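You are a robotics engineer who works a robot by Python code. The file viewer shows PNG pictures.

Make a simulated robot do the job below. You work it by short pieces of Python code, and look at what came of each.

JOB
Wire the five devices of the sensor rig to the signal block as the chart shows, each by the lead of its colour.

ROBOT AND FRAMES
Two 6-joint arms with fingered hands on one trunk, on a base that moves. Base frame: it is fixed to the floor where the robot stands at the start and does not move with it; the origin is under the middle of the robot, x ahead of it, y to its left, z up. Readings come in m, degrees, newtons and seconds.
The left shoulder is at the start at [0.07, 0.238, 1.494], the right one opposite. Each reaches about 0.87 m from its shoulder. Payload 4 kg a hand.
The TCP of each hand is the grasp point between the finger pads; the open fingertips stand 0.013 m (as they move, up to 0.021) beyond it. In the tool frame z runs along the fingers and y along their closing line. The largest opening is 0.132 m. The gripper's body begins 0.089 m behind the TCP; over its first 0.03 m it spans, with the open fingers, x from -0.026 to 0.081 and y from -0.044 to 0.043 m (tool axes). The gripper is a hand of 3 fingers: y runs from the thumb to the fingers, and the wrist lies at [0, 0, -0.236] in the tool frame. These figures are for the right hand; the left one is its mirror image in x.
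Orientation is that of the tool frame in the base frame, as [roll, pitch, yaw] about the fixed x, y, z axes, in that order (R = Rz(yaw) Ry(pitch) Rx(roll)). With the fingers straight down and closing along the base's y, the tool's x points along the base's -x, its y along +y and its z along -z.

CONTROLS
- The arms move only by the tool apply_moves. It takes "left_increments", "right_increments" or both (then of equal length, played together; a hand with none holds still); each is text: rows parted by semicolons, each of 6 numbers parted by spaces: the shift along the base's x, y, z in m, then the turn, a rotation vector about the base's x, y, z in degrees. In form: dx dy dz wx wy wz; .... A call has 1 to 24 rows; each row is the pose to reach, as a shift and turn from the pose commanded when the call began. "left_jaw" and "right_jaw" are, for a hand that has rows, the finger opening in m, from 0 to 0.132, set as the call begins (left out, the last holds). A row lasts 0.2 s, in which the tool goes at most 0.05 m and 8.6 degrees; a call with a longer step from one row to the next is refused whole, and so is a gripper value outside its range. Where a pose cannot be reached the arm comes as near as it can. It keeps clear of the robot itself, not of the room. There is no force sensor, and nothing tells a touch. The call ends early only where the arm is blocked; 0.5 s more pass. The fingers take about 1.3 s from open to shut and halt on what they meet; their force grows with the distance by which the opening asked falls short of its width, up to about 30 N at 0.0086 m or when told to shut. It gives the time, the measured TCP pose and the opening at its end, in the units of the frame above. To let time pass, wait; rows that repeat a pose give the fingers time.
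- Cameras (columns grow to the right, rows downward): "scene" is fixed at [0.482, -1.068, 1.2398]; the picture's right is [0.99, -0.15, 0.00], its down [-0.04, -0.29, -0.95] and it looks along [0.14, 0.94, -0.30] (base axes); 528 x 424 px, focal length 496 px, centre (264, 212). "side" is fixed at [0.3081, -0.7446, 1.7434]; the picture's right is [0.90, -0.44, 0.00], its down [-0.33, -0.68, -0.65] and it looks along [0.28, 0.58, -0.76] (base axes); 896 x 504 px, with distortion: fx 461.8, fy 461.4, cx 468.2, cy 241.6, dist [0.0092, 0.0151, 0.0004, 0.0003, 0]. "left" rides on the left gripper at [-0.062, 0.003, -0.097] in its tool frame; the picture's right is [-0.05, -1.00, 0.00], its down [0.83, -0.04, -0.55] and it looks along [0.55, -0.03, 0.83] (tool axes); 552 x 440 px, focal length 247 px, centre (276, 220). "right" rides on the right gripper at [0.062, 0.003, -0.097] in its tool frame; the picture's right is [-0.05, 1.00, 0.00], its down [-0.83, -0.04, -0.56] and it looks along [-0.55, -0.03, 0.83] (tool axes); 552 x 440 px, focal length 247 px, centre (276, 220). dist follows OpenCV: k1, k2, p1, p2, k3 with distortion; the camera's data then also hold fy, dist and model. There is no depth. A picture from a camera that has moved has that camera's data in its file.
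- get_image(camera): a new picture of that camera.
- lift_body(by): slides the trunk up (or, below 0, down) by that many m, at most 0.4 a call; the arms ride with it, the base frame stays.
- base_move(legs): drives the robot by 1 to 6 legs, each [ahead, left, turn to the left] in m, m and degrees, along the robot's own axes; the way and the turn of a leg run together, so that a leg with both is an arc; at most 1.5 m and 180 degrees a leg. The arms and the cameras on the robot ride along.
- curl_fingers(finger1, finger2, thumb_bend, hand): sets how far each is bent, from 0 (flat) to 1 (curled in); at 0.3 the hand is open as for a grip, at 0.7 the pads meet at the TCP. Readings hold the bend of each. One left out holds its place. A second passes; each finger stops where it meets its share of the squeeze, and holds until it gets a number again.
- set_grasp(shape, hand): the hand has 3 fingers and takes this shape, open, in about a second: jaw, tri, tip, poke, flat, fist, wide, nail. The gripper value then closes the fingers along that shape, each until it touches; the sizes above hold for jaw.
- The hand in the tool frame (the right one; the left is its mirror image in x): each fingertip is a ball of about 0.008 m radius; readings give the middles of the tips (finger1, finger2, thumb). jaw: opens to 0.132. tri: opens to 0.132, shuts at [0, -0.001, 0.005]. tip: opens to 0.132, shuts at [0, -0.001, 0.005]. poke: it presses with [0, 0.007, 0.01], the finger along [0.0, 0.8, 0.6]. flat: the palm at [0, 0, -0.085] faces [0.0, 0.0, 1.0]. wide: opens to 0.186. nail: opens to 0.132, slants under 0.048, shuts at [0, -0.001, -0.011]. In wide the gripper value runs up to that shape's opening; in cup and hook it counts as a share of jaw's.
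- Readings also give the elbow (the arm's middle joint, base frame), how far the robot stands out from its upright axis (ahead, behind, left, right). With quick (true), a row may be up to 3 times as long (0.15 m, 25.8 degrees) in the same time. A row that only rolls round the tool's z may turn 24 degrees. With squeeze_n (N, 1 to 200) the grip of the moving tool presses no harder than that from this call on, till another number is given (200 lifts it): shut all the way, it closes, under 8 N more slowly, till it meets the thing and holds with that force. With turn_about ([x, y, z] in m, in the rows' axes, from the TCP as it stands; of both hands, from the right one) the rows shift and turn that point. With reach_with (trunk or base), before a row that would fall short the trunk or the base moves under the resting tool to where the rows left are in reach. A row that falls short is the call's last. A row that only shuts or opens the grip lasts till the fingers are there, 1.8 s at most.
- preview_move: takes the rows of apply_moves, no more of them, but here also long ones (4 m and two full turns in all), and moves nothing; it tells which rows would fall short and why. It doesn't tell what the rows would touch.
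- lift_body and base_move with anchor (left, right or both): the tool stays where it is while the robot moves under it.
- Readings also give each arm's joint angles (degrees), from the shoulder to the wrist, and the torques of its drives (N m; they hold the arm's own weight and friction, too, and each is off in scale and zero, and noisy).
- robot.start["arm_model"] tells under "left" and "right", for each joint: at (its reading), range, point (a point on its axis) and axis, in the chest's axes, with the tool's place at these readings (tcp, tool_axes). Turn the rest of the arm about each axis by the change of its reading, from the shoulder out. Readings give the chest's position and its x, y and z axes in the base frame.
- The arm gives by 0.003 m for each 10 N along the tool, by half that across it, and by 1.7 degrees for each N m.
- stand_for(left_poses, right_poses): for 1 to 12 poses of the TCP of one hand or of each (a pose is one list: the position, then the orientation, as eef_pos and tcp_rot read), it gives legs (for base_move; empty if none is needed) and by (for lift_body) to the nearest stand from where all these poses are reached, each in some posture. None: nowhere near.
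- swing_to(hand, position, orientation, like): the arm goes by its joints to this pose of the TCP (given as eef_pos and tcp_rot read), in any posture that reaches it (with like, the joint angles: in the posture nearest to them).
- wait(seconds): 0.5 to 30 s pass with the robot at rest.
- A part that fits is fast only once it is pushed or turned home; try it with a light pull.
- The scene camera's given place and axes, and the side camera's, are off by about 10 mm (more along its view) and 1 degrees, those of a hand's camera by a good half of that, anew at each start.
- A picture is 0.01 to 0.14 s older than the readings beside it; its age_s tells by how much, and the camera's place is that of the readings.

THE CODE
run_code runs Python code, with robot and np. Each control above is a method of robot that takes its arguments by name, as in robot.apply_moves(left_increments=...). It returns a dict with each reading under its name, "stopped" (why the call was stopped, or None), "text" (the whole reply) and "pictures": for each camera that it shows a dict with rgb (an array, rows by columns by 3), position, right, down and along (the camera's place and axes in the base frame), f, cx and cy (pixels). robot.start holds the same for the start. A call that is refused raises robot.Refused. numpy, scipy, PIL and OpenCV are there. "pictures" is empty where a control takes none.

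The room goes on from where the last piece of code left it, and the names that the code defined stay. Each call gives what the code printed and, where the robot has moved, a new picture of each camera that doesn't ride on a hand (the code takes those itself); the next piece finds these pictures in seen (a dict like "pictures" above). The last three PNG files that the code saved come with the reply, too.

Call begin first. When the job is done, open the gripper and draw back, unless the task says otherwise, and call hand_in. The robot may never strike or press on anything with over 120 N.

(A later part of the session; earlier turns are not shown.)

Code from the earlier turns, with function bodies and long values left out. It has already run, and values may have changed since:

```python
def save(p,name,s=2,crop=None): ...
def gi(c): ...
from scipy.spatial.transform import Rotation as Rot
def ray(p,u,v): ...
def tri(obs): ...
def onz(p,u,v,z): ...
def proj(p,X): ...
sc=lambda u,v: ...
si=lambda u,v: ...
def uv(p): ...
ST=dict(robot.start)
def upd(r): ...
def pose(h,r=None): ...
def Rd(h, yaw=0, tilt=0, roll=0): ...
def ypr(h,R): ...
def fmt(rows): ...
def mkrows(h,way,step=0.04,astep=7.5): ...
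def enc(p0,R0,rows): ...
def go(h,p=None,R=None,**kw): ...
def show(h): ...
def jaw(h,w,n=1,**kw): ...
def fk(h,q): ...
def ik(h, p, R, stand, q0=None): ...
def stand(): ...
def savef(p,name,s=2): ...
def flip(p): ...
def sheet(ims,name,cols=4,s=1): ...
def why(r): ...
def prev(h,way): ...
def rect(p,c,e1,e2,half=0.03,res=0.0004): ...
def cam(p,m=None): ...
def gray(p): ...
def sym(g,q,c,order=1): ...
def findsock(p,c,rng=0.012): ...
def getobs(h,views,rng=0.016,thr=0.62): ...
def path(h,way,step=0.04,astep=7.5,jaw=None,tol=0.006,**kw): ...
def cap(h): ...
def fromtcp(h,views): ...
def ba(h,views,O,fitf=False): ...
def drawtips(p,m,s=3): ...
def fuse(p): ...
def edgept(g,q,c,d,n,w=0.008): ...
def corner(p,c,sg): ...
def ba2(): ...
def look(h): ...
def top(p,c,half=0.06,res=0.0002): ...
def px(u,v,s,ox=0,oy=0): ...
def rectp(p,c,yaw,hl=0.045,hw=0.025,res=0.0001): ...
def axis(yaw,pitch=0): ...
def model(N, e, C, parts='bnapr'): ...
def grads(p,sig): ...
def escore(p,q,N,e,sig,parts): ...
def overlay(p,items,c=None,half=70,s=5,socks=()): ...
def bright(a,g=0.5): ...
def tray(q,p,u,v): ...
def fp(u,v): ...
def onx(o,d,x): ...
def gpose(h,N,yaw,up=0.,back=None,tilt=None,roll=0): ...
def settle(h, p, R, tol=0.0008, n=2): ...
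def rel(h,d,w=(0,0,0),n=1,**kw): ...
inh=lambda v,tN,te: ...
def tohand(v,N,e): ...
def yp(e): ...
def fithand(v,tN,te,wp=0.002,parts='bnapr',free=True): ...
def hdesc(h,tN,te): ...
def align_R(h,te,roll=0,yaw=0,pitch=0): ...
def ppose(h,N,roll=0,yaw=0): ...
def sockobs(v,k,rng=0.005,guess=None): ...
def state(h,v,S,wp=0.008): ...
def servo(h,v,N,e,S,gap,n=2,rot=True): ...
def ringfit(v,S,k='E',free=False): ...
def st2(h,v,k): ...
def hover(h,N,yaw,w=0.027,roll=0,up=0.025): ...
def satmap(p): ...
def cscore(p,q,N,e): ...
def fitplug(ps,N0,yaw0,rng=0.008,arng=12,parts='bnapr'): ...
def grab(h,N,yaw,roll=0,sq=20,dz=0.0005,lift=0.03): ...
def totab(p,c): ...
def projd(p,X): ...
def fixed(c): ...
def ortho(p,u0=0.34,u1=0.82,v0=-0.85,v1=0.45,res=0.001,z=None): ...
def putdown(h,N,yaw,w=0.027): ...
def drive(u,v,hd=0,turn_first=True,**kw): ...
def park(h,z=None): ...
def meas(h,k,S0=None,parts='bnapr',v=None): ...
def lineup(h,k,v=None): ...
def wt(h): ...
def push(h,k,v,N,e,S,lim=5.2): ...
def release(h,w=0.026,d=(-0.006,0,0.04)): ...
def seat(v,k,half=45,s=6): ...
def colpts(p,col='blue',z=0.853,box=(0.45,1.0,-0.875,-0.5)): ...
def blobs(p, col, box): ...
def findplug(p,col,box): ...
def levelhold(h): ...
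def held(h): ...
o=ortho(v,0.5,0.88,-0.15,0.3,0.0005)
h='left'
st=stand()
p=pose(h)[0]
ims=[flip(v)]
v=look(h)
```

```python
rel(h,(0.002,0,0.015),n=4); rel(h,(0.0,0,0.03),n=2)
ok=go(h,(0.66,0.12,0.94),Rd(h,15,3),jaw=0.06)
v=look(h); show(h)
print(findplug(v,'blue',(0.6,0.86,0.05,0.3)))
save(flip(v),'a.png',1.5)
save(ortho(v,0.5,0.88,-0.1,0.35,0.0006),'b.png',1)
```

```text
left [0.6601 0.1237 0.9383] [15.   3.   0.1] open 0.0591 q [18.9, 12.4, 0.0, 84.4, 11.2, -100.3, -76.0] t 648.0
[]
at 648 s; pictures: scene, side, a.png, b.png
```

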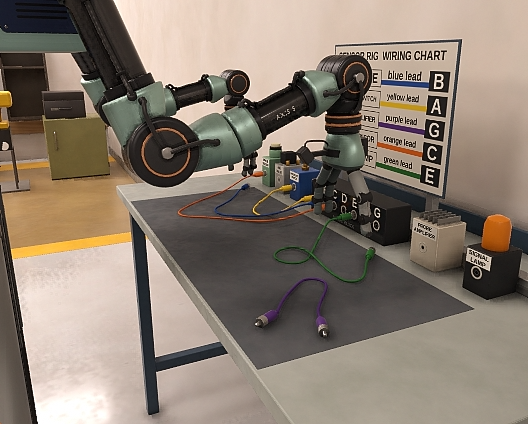

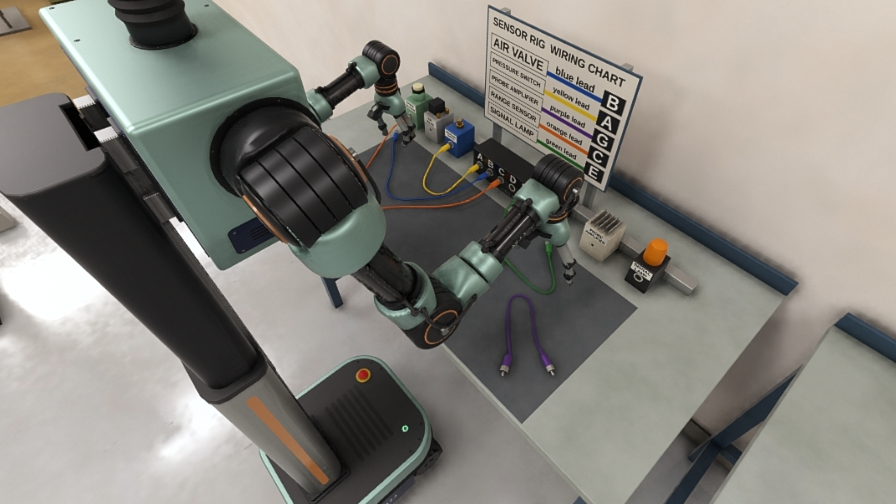

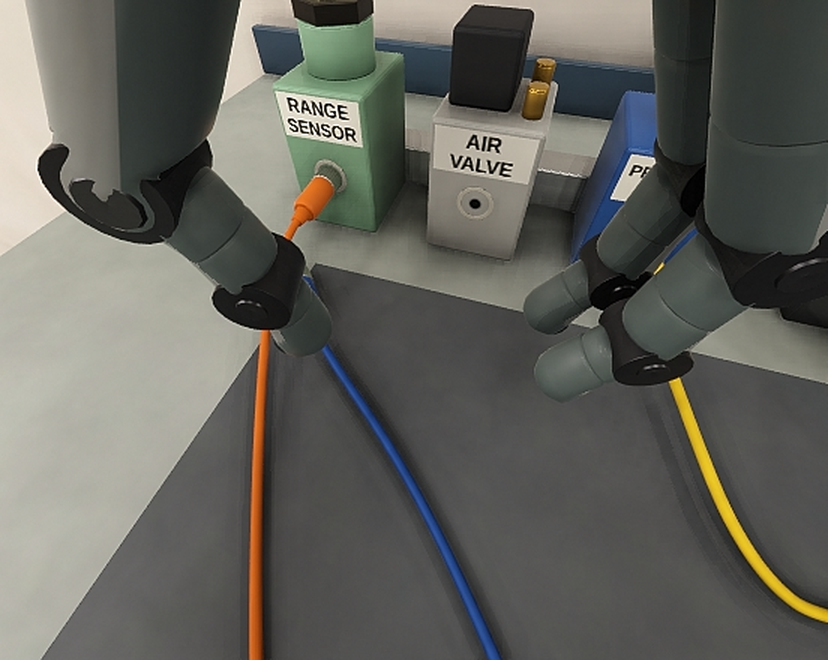

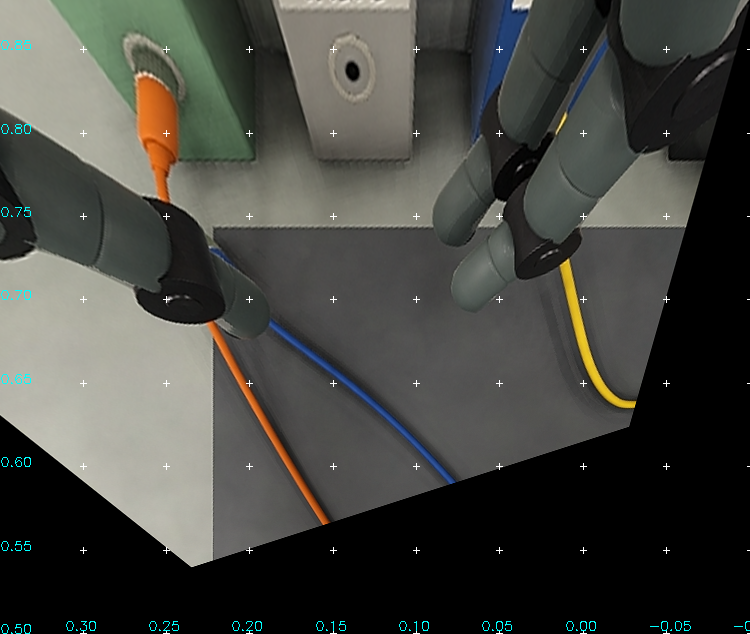

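```python
ok=go(h,(0.66,0.16,0.92),Rd(h,45,3),jaw=0.04)
v=look(h); show(h)
print(findplug(v,'blue',(0.6,0.86,0.05,0.35)))
save(flip(v),'a.png',1.5)
save(ortho(v,0.55,0.85,0.0,0.35,0.0005),'b.png',1)
```

```text
left [0.6585 0.1591 0.9204] [44.9  3.4  0.1] open 0.04 q [19.2, 15.8, 0.0, 79.6, 12.7, -96.7, -47.8] t 653.9
[(array([0.7081, 0.2949, 0.8574]), np.float64(59.39765088111231), np.float64(0.5044699943375517)), (array([0.7631, 0.0586, 0.8574]), np.float64(180.48037058842002), np.float64(0.1345153083408105))]
at 654 s; pictures: scene, side, a.png, b.png
```

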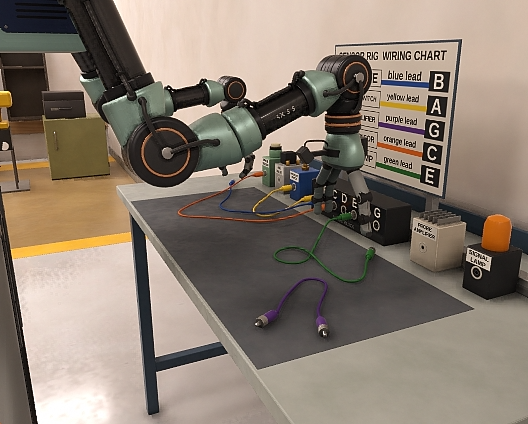

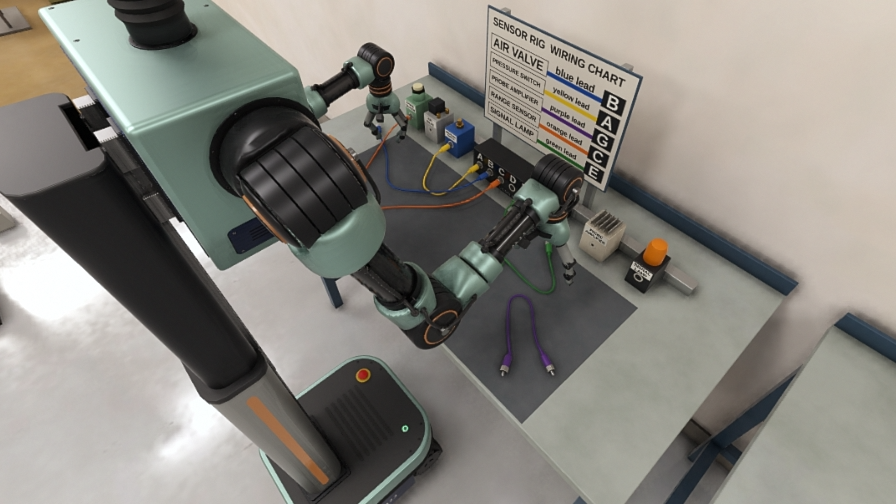

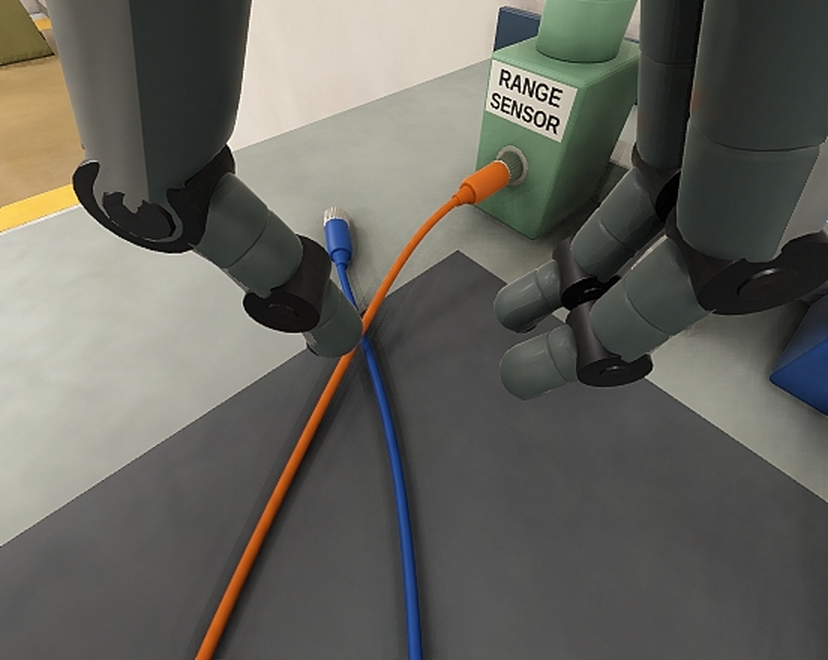

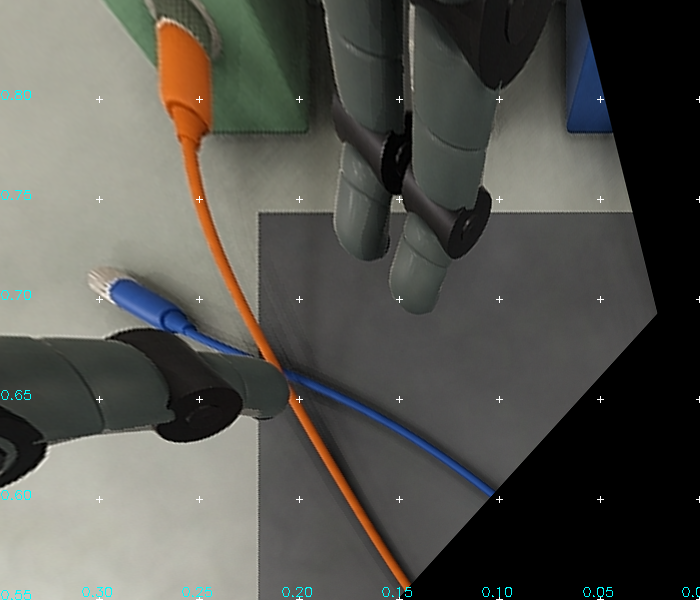

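```python
def cabfit(v,col,c,r=0.025):
    X=colpts(v,col,0.8525,box=(c[0]-r,c[0]+r,c[1]-r,c[1]+r))[:,:2]
    X=X[np.linalg.norm(X-np.array(c[:2]),axis=1)<r]
    m=X.mean(0);w,E=np.linalg.eigh(np.cov((X-m).T));e=E[:,1]
    if e@(Rd(v['h'],0)[:2,0]*0+v['tR'][:2,0]*(1 if v['h']=='left' else -1))<0: e=-e
    c0=m+e*((np.array(c[:2])-m)@e)
    return c0,np.degrees(np.arctan2(e[1],e[0])),len(X)
ok=go(h,(0.60,0.095,0.89),Rd(h,48,1),jaw=0.03)
v=look(h); show(h)
print(cabfit(v,'blue',(0.60,0.095)))
save(flip(v),'a.png',1.5)
save(ortho(v,0.5,0.85,-0.05,0.35,0.0005,z=0.8525),'b.png',1)
```

```text
left [0.6004 0.0948 0.8902] [48.1  0.8 -0.2] open 0.0311 q [8.8, 8.9, 0.0, 89.9, 8.5, -97.9, -41.7] t 658.5
(array([0.5992, 0.0954]), np.float64(64.34271707267824), 601)
at 658 s; pictures: scene, side, a.png, b.png
```

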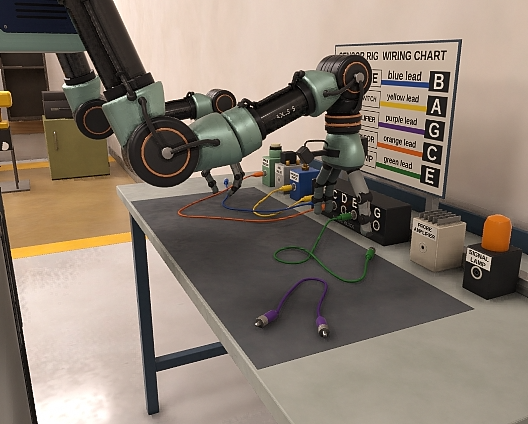

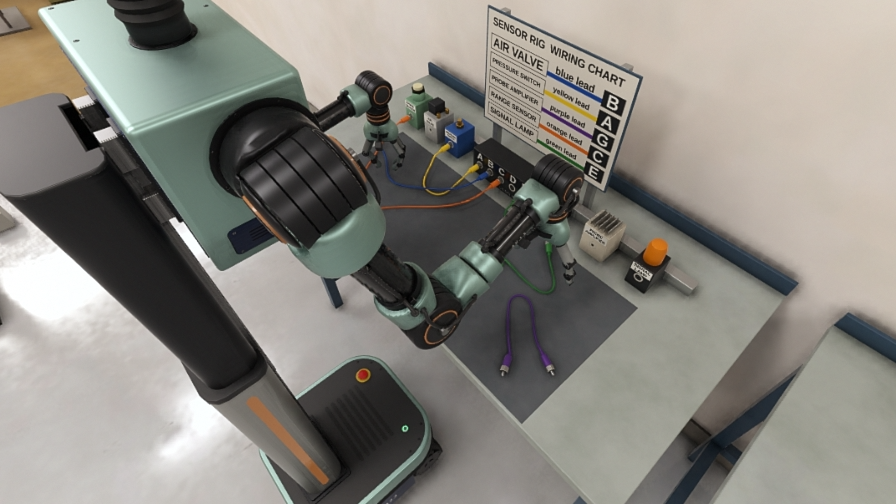

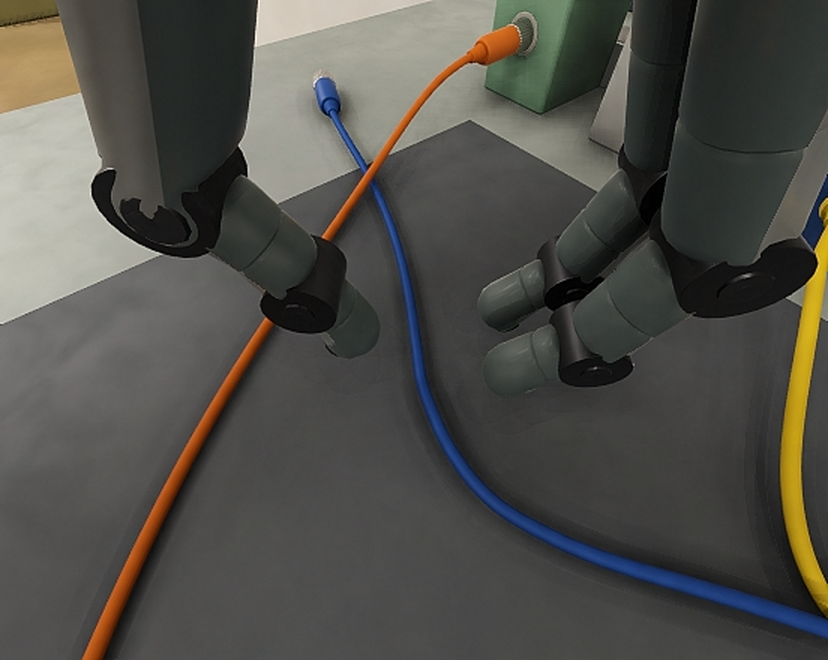

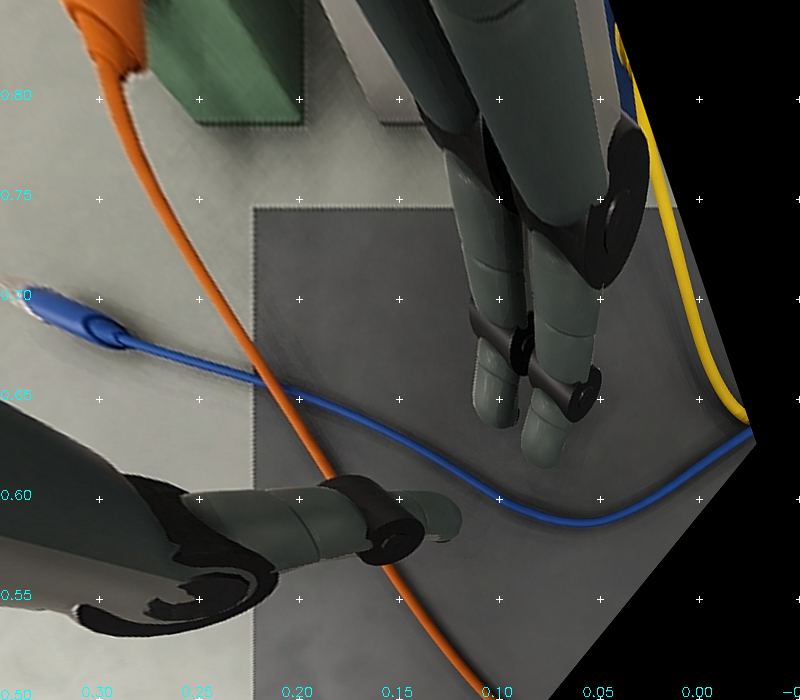

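```python
def mv(h,p,R,n):
    p0,R0=pose(h);return rel(h,np.array(p)-p0,Rot.from_matrix(R@R0.T).as_rotvec(degrees=True),n=n)
mv(h,(0.601,0.096,0.8632),Rd(h,60,0),4)
jaw(h,0.003,n=2,squeeze_n=8)
v=look(h); show(h); print(ST[h+'_joint torques'],ST[h+'_fingertips']); ims=[flip(v)]
mv(h,(0.555,0.045,0.8632),Rd(h,40,0),9); v=look(h); show(h); ims.append(flip(v))
mv(h,(0.53,0.035,0.8632),Rd(h,20,0),7); v=look(h); show(h); ims.append(flip(v))
sheet(ims,'a.png',3,1.15)
save(ortho(v,0.45,0.85,-0.1,0.35,0.0006),'b.png',1)
```

```text
left [0.601  0.0959 0.8633] [60.   0.2  0.1] open 0.0072 q [9.6, 8.5, 0.0, 84.3, 8.1, -93.8, -30.3] t 661.0
[11.55, 1.11, -0.67, 4.78, 0.13, 0.57, -0.26] [[-0.0118, 0.01, 0.0052], [0.0121, 0.0103, 0.0056], [-0.001, -0.0119, 0.0038]]
left [0.5563 0.044  0.8653] [40.5  0.2 -0. ] open 0.0005 q [1.2, 1.0, 0.0, 95.0, 0.9, -95.9, -49.1] t 663.9
left [0.5321 0.0341 0.8641] [19.8 -0.  -0. ] open 0.0008 q [-3.0, -0.8, 0.0, 99.5, -0.8, -96.4, -70.0] t 666.1
at 666 s; pictures: scene, side, a.png, b.png
```

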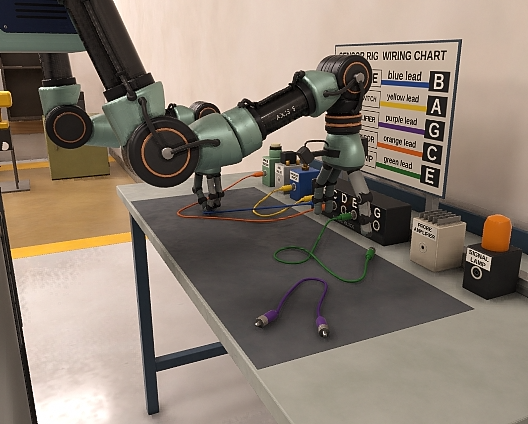

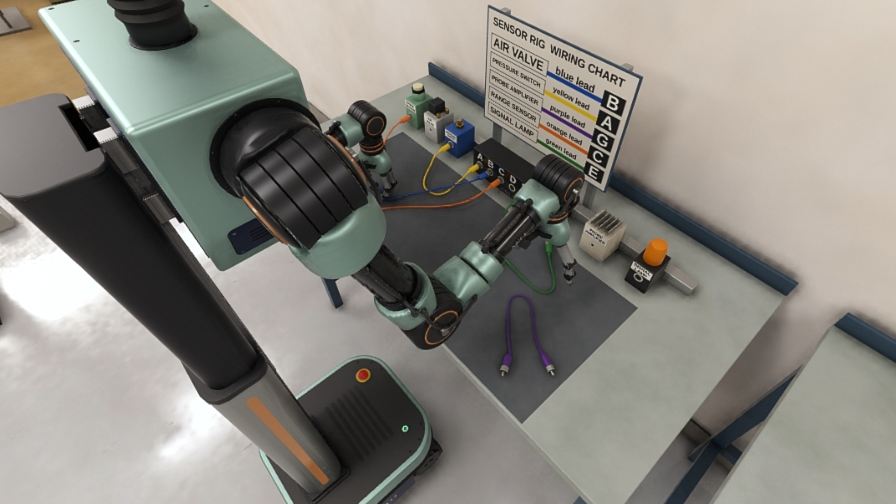

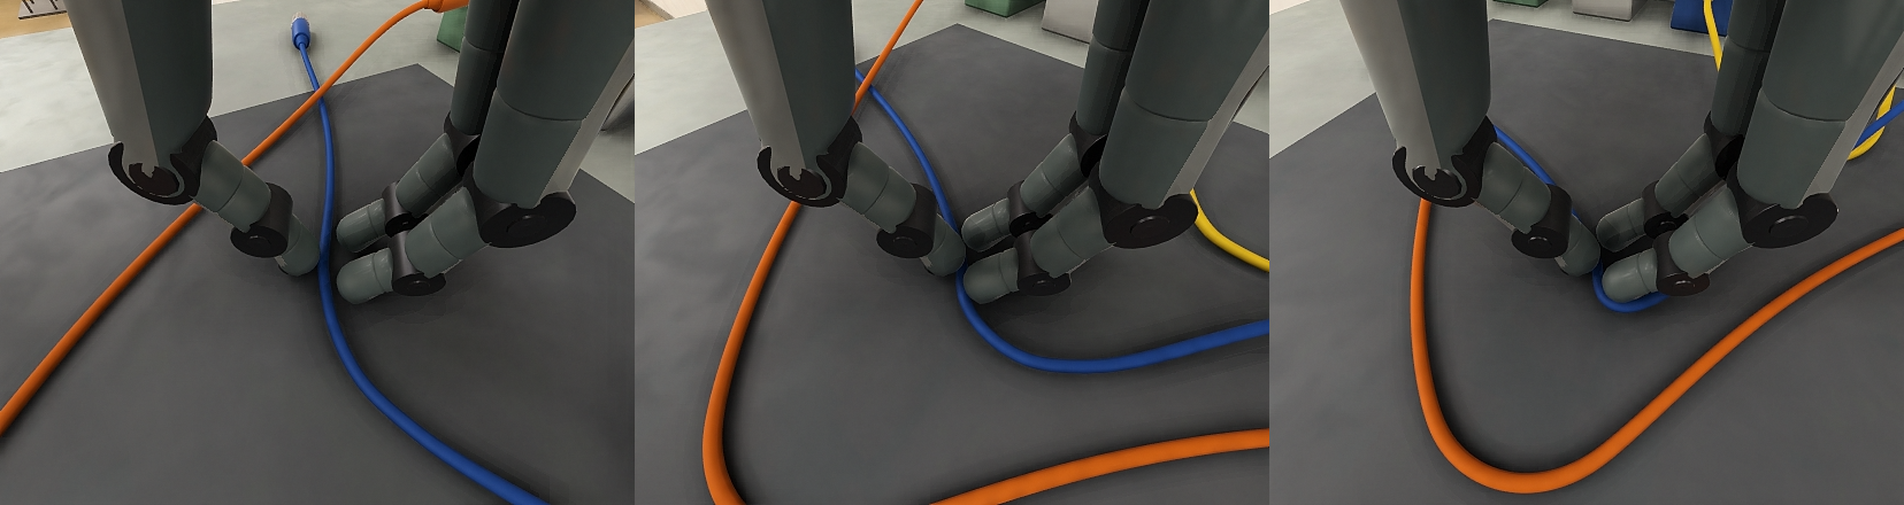

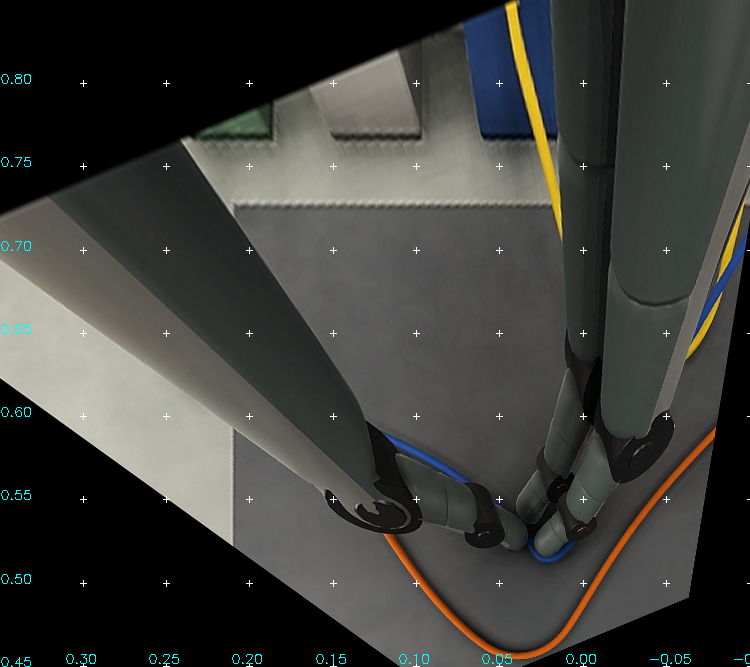

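```python
mv(h,(0.555,0.025,0.8635),Rd(h,55,0),6); v=look(h); show(h); ims=[flip(v)]
o1=ortho(v,0.45,0.85,-0.1,0.35,0.0006)
drive(0.13,-0.26,0,anchor='left'); 
v=look(h); show(h); ims.append(flip(v))
sheet(ims,'a.png',2,1.5)
sheet([o1,ortho(v,0.45,0.85,-0.1,0.35,0.0006)],'b.png',2,1)
```

```text
left [0.5535 0.0253 0.8651] [54.9 -0.3  0.3] open 0.0043 q [1.1, -2.2, 0.0, 95.0, -2.2, -96.4, -34.8] t 668.3
stand [ 0.1323 -0.2557 -0.6422  1.4164]
left [0.5513 0.0267 0.865 ] [54.8 -0.4  0.6] open 0.0036 q [0.2, 8.9, 0.0, 95.5, 9.0, -96.0, -33.8] t 670.8
at 671 s; pictures: scene, side, a.png, b.png
```

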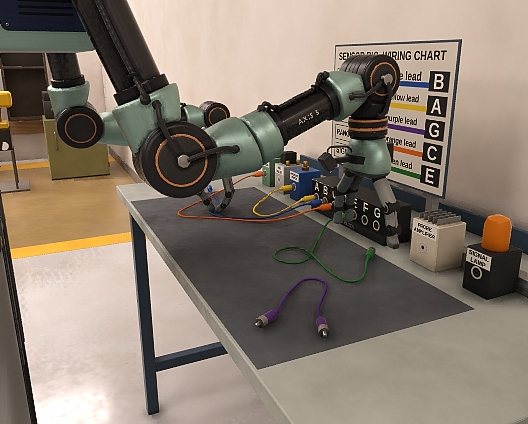

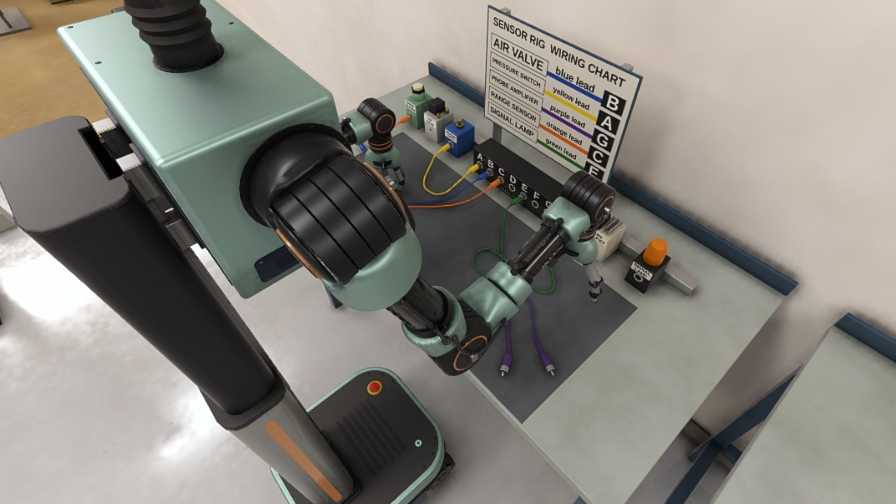

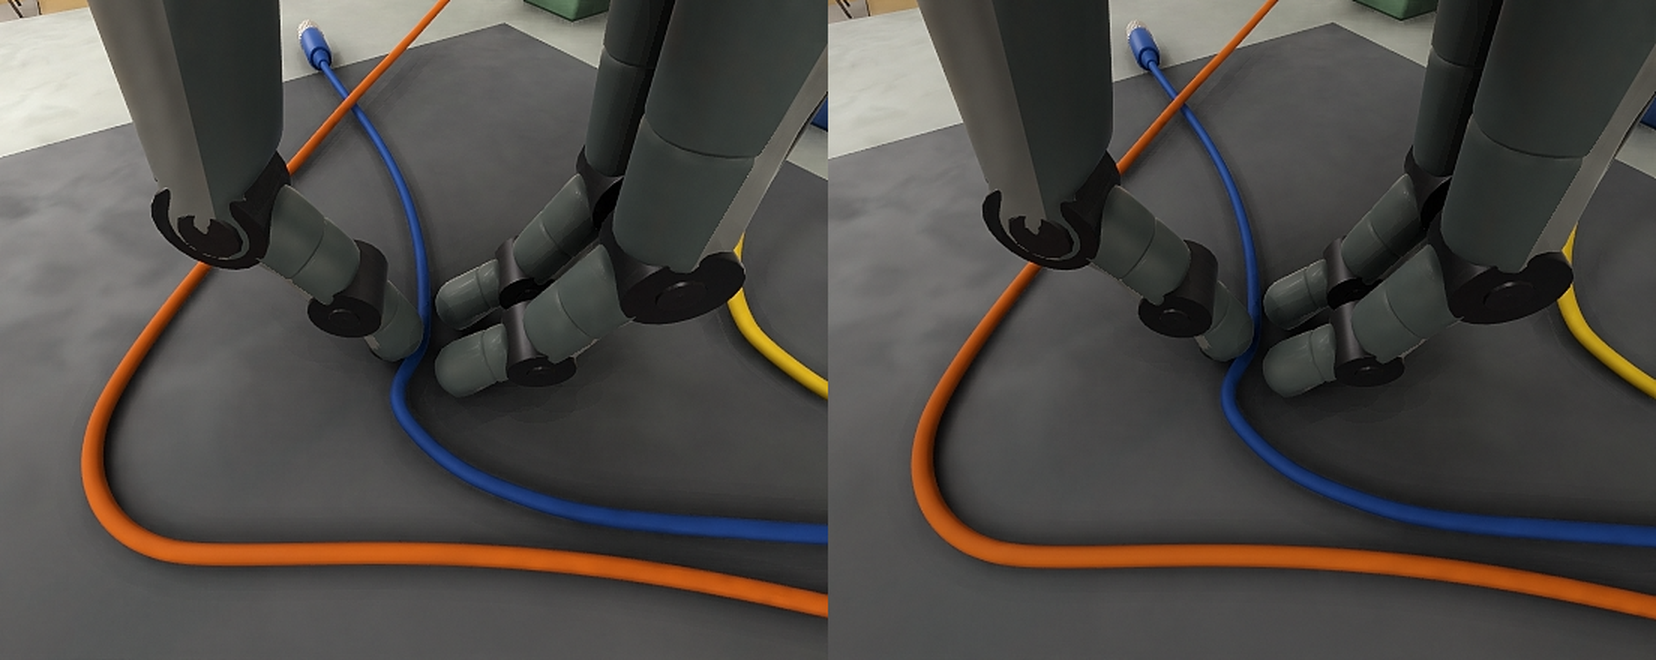

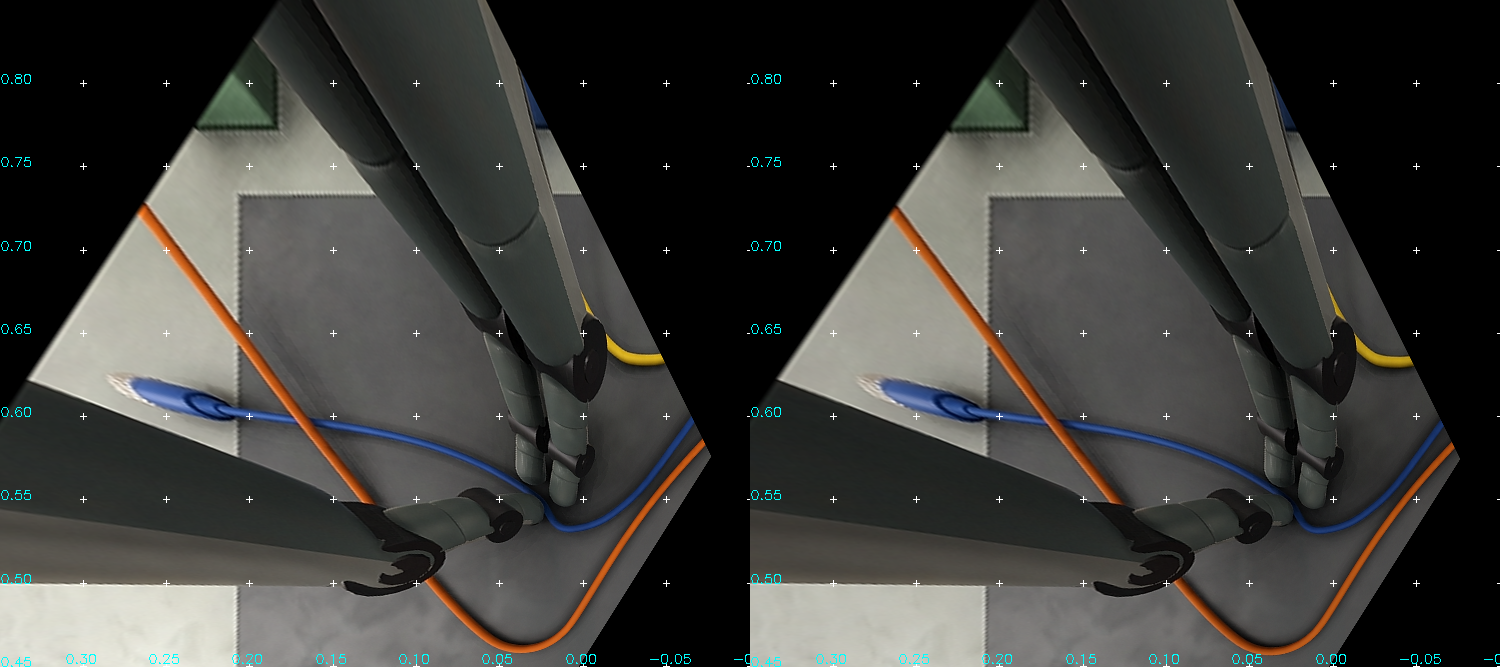

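```python
mv(h,(0.575,0.062,0.8635),Rd(h,64,0),4)
mv(h,(0.593,0.112,0.8635),Rd(h,76,0),5); v=look(h); show(h); ims=[flip(v)]
print({k:ST[k] for k in ST if k.startswith('left') and ('bend' in k or 'finger' in k or 'curl' in k)})
r=upd(robot.curl_fingers(finger1=0.73,finger2=0.73,thumb_bend=0.73,hand='left'))
v=look(h); show(h); ims.append(flip(v))
print({k:ST[k] for k in ST if k.startswith('left') and ('bend' in k or 'finger' in k or 'curl' in k)},ST[h+'_joint torques'])
sheet(ims,'a.png',2,1.5)
save(ortho(v,0.45,0.85,-0.1,0.35,0.0006),'b.png',1)
```

```text
left [0.5941 0.1105 0.8651] [76.2  0.2  0. ] open 0.0039 q [8.0, 20.2, 0.0, 82.8, 19.8, -91.1, -15.9] t 674.1
{'left_bend': [0.69, 0.69, 0.69], 'left_fingertips': [[-0.0127, 0.0084, 0.0046], [0.0117, 0.01, 0.0053], [0.0003, -0.0107, 0.004]]}
left [0.593  0.1122 0.8617] [76.1  0.2  0. ] open 0.0002 q [7.8, 20.2, 0.0, 82.7, 19.8, -90.8, -16.0] t 675.6
{'left_bend': [0.72, 0.72, 0.71], 'left_fingertips': [[-0.012, 0.0045, 0.0031], [0.0119, 0.0049, 0.0024], [0.0001, -0.0049, 0.0019]]} [10.66, 3.93, -0.48, 4.75, -0.05, 0.28, -0.33]
at 676 s; pictures: scene, side, a.png, b.png
```

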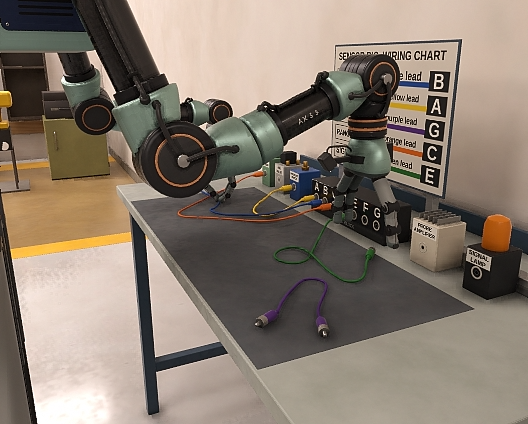

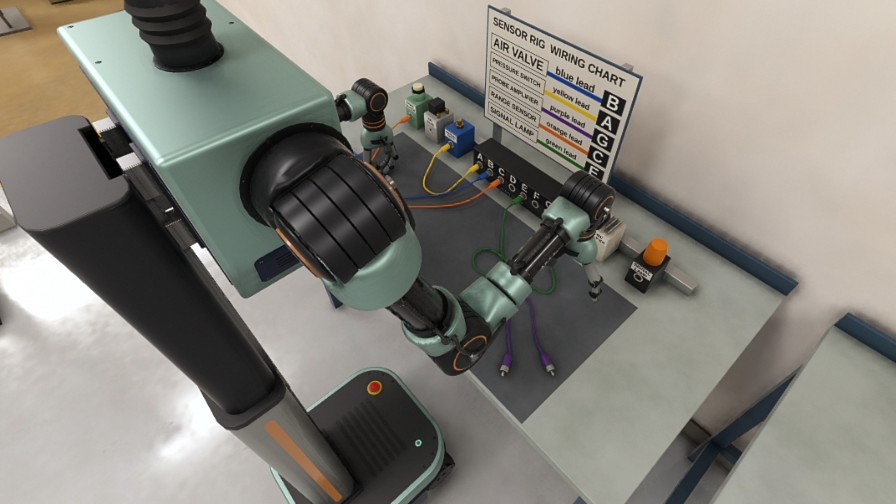

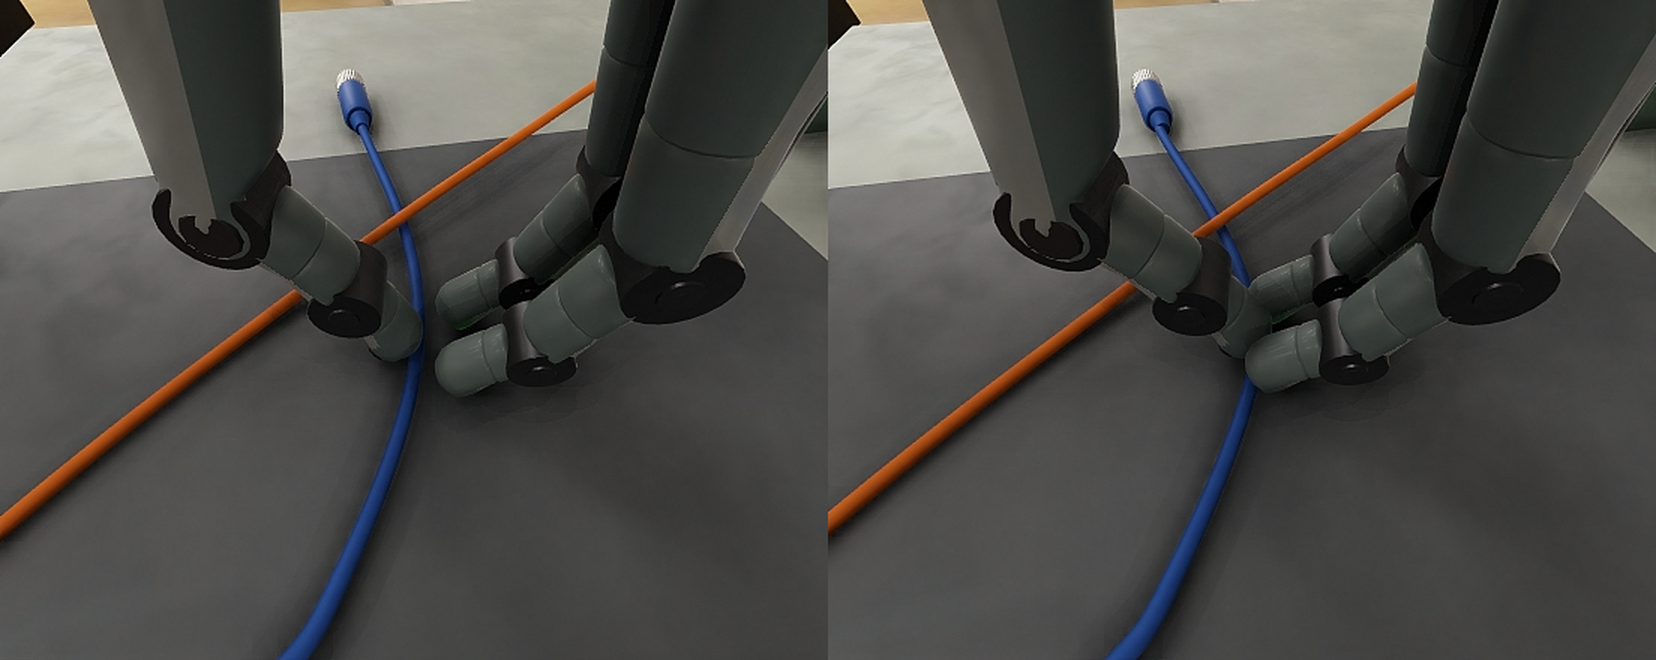

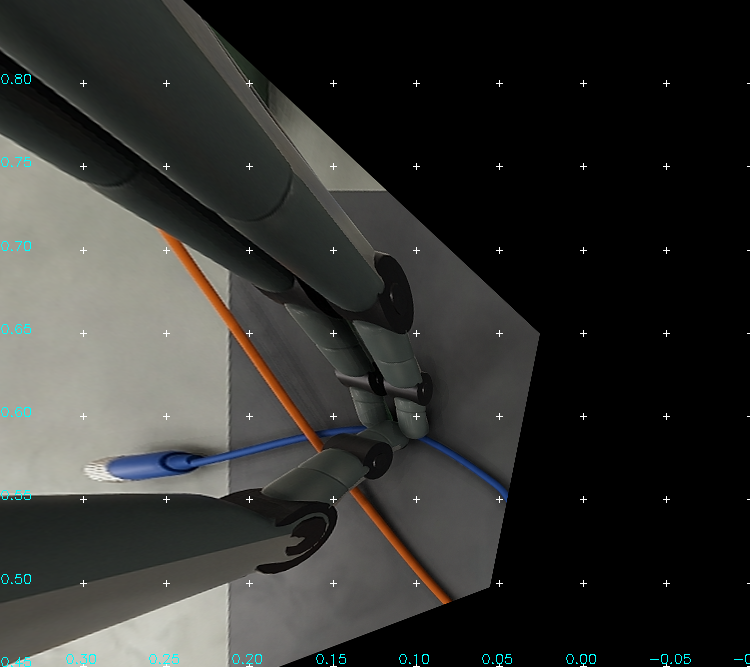

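```python
ims=[flip(v)];os_=[]
rel(h,(0.0,-0.04,-0.0005),n=6); v=look(h); show(h); ims.append(flip(v)); print(ST[h+'_joint torques'],ST[h+'_fingertips'])
print(findplug(v,'blue',(0.45,0.7,0.15,0.35)))
sheet(ims,'a.png',2,1.5)
save(ortho(v,0.45,0.85,-0.1,0.35,0.0006),'b.png',1)
```

```text
left [0.5945 0.0724 0.8626] [76.1  0.3  0. ] open 0.0002 q [7.5, 14.5, 0.0, 85.2, 14.1, -92.6, -14.7] t 681.5
[10.44, 2.47, -0.54, 4.34, 0.32, 0.39, -0.3] [[-0.0123, 0.0046, 0.002], [0.0121, 0.0031, 0.002], [0.0001, -0.0049, 0.0019]]
[]
at 682 s; pictures: scene, side, a.png, b.png
```

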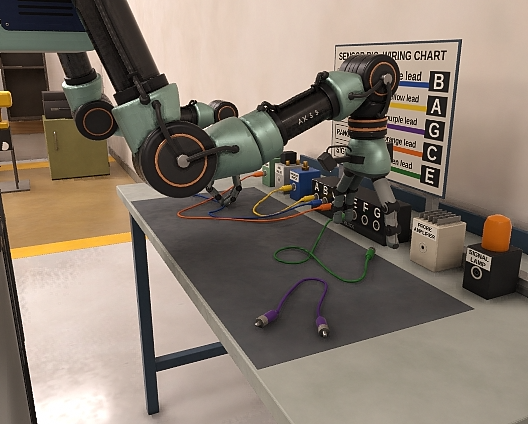

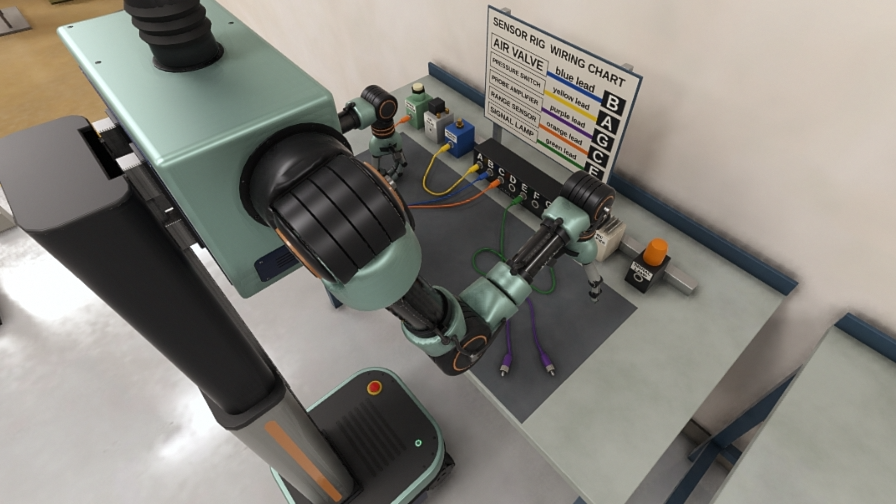

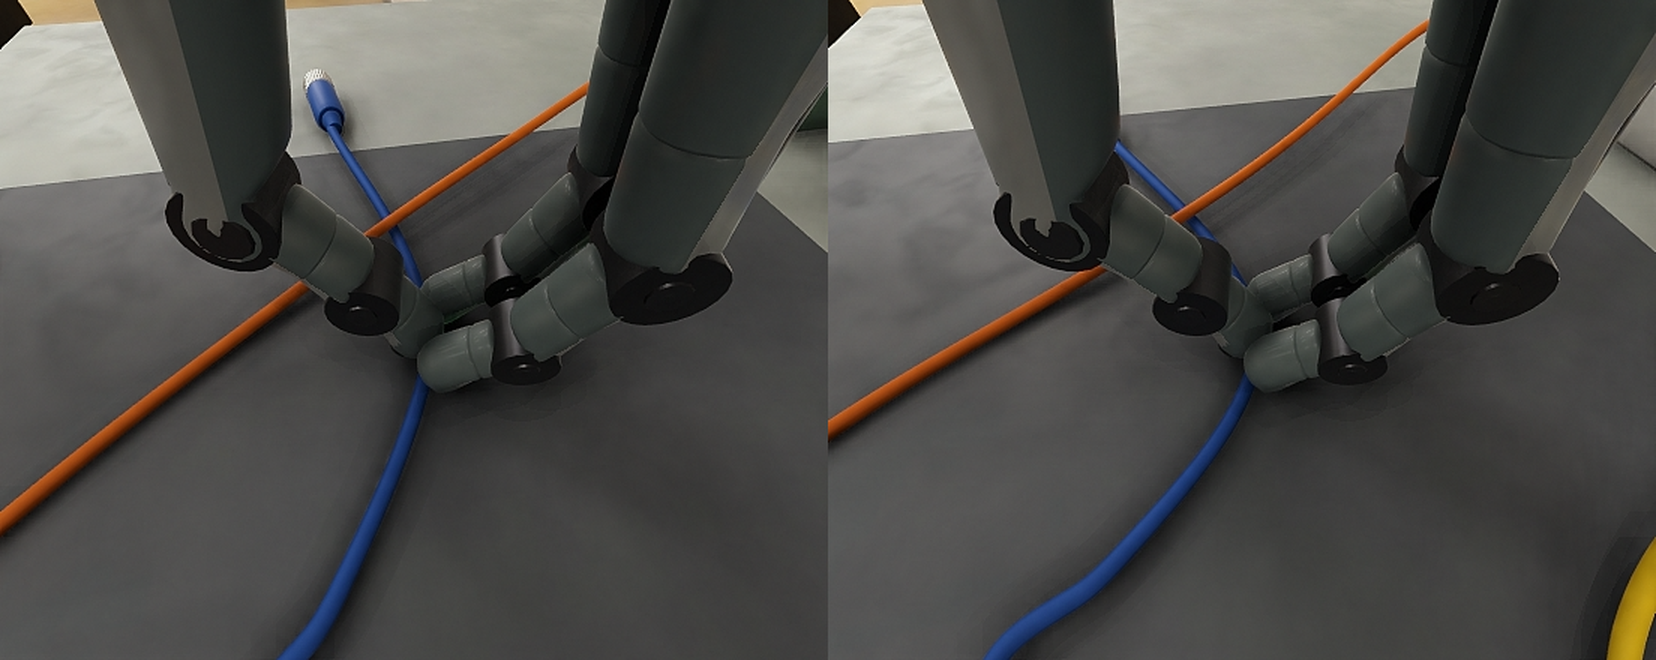

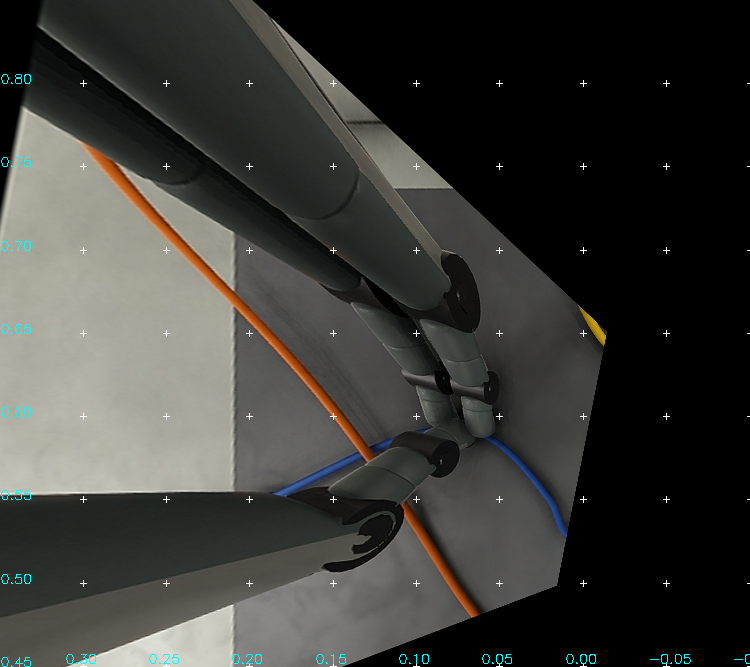

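```python
mv(h,(0.635,0.065,0.8615),Rd(h,110,0),8); v=look(h); show(h); ims=[flip(v)]; o1=ortho(v,0.42,0.82,-0.1,0.35,0.0006)
mv(h,(0.68,0.065,0.8615),Rd(h,125,0),7); v=look(h); show(h); ims.append(flip(v)); print(ST[h+'_joint torques'],ST[h+'_fingertips'])
sheet(ims,'a.png',2,1.5)
sheet([o1,ortho(v,0.42,0.82,-0.1,0.35,0.0006)],'b.png',2,1)
```

```text
left [0.6328 0.0633 0.8625] [110.1  -0.    0.5] open 0.0002 q [15.7, 11.8, 0.0, 75.2, 11.4, -91.4, 17.5] t 684.0
left [0.6812 0.0662 0.8629] [124.7  -0.1  -0.4] open 0.0002 q [25.3, 10.4, 0.0, 61.4, 9.4, -86.7, 30.2] t 686.3
[13.92, 1.64, -0.19, 3.92, 0.0, 1.49, -0.29] [[-0.0119, 0.0035, 0.0029], [0.0125, 0.0041, 0.0023], [-0.0001, -0.0043, 0.0019]]
at 686 s; pictures: scene, side, a.png, b.png
```

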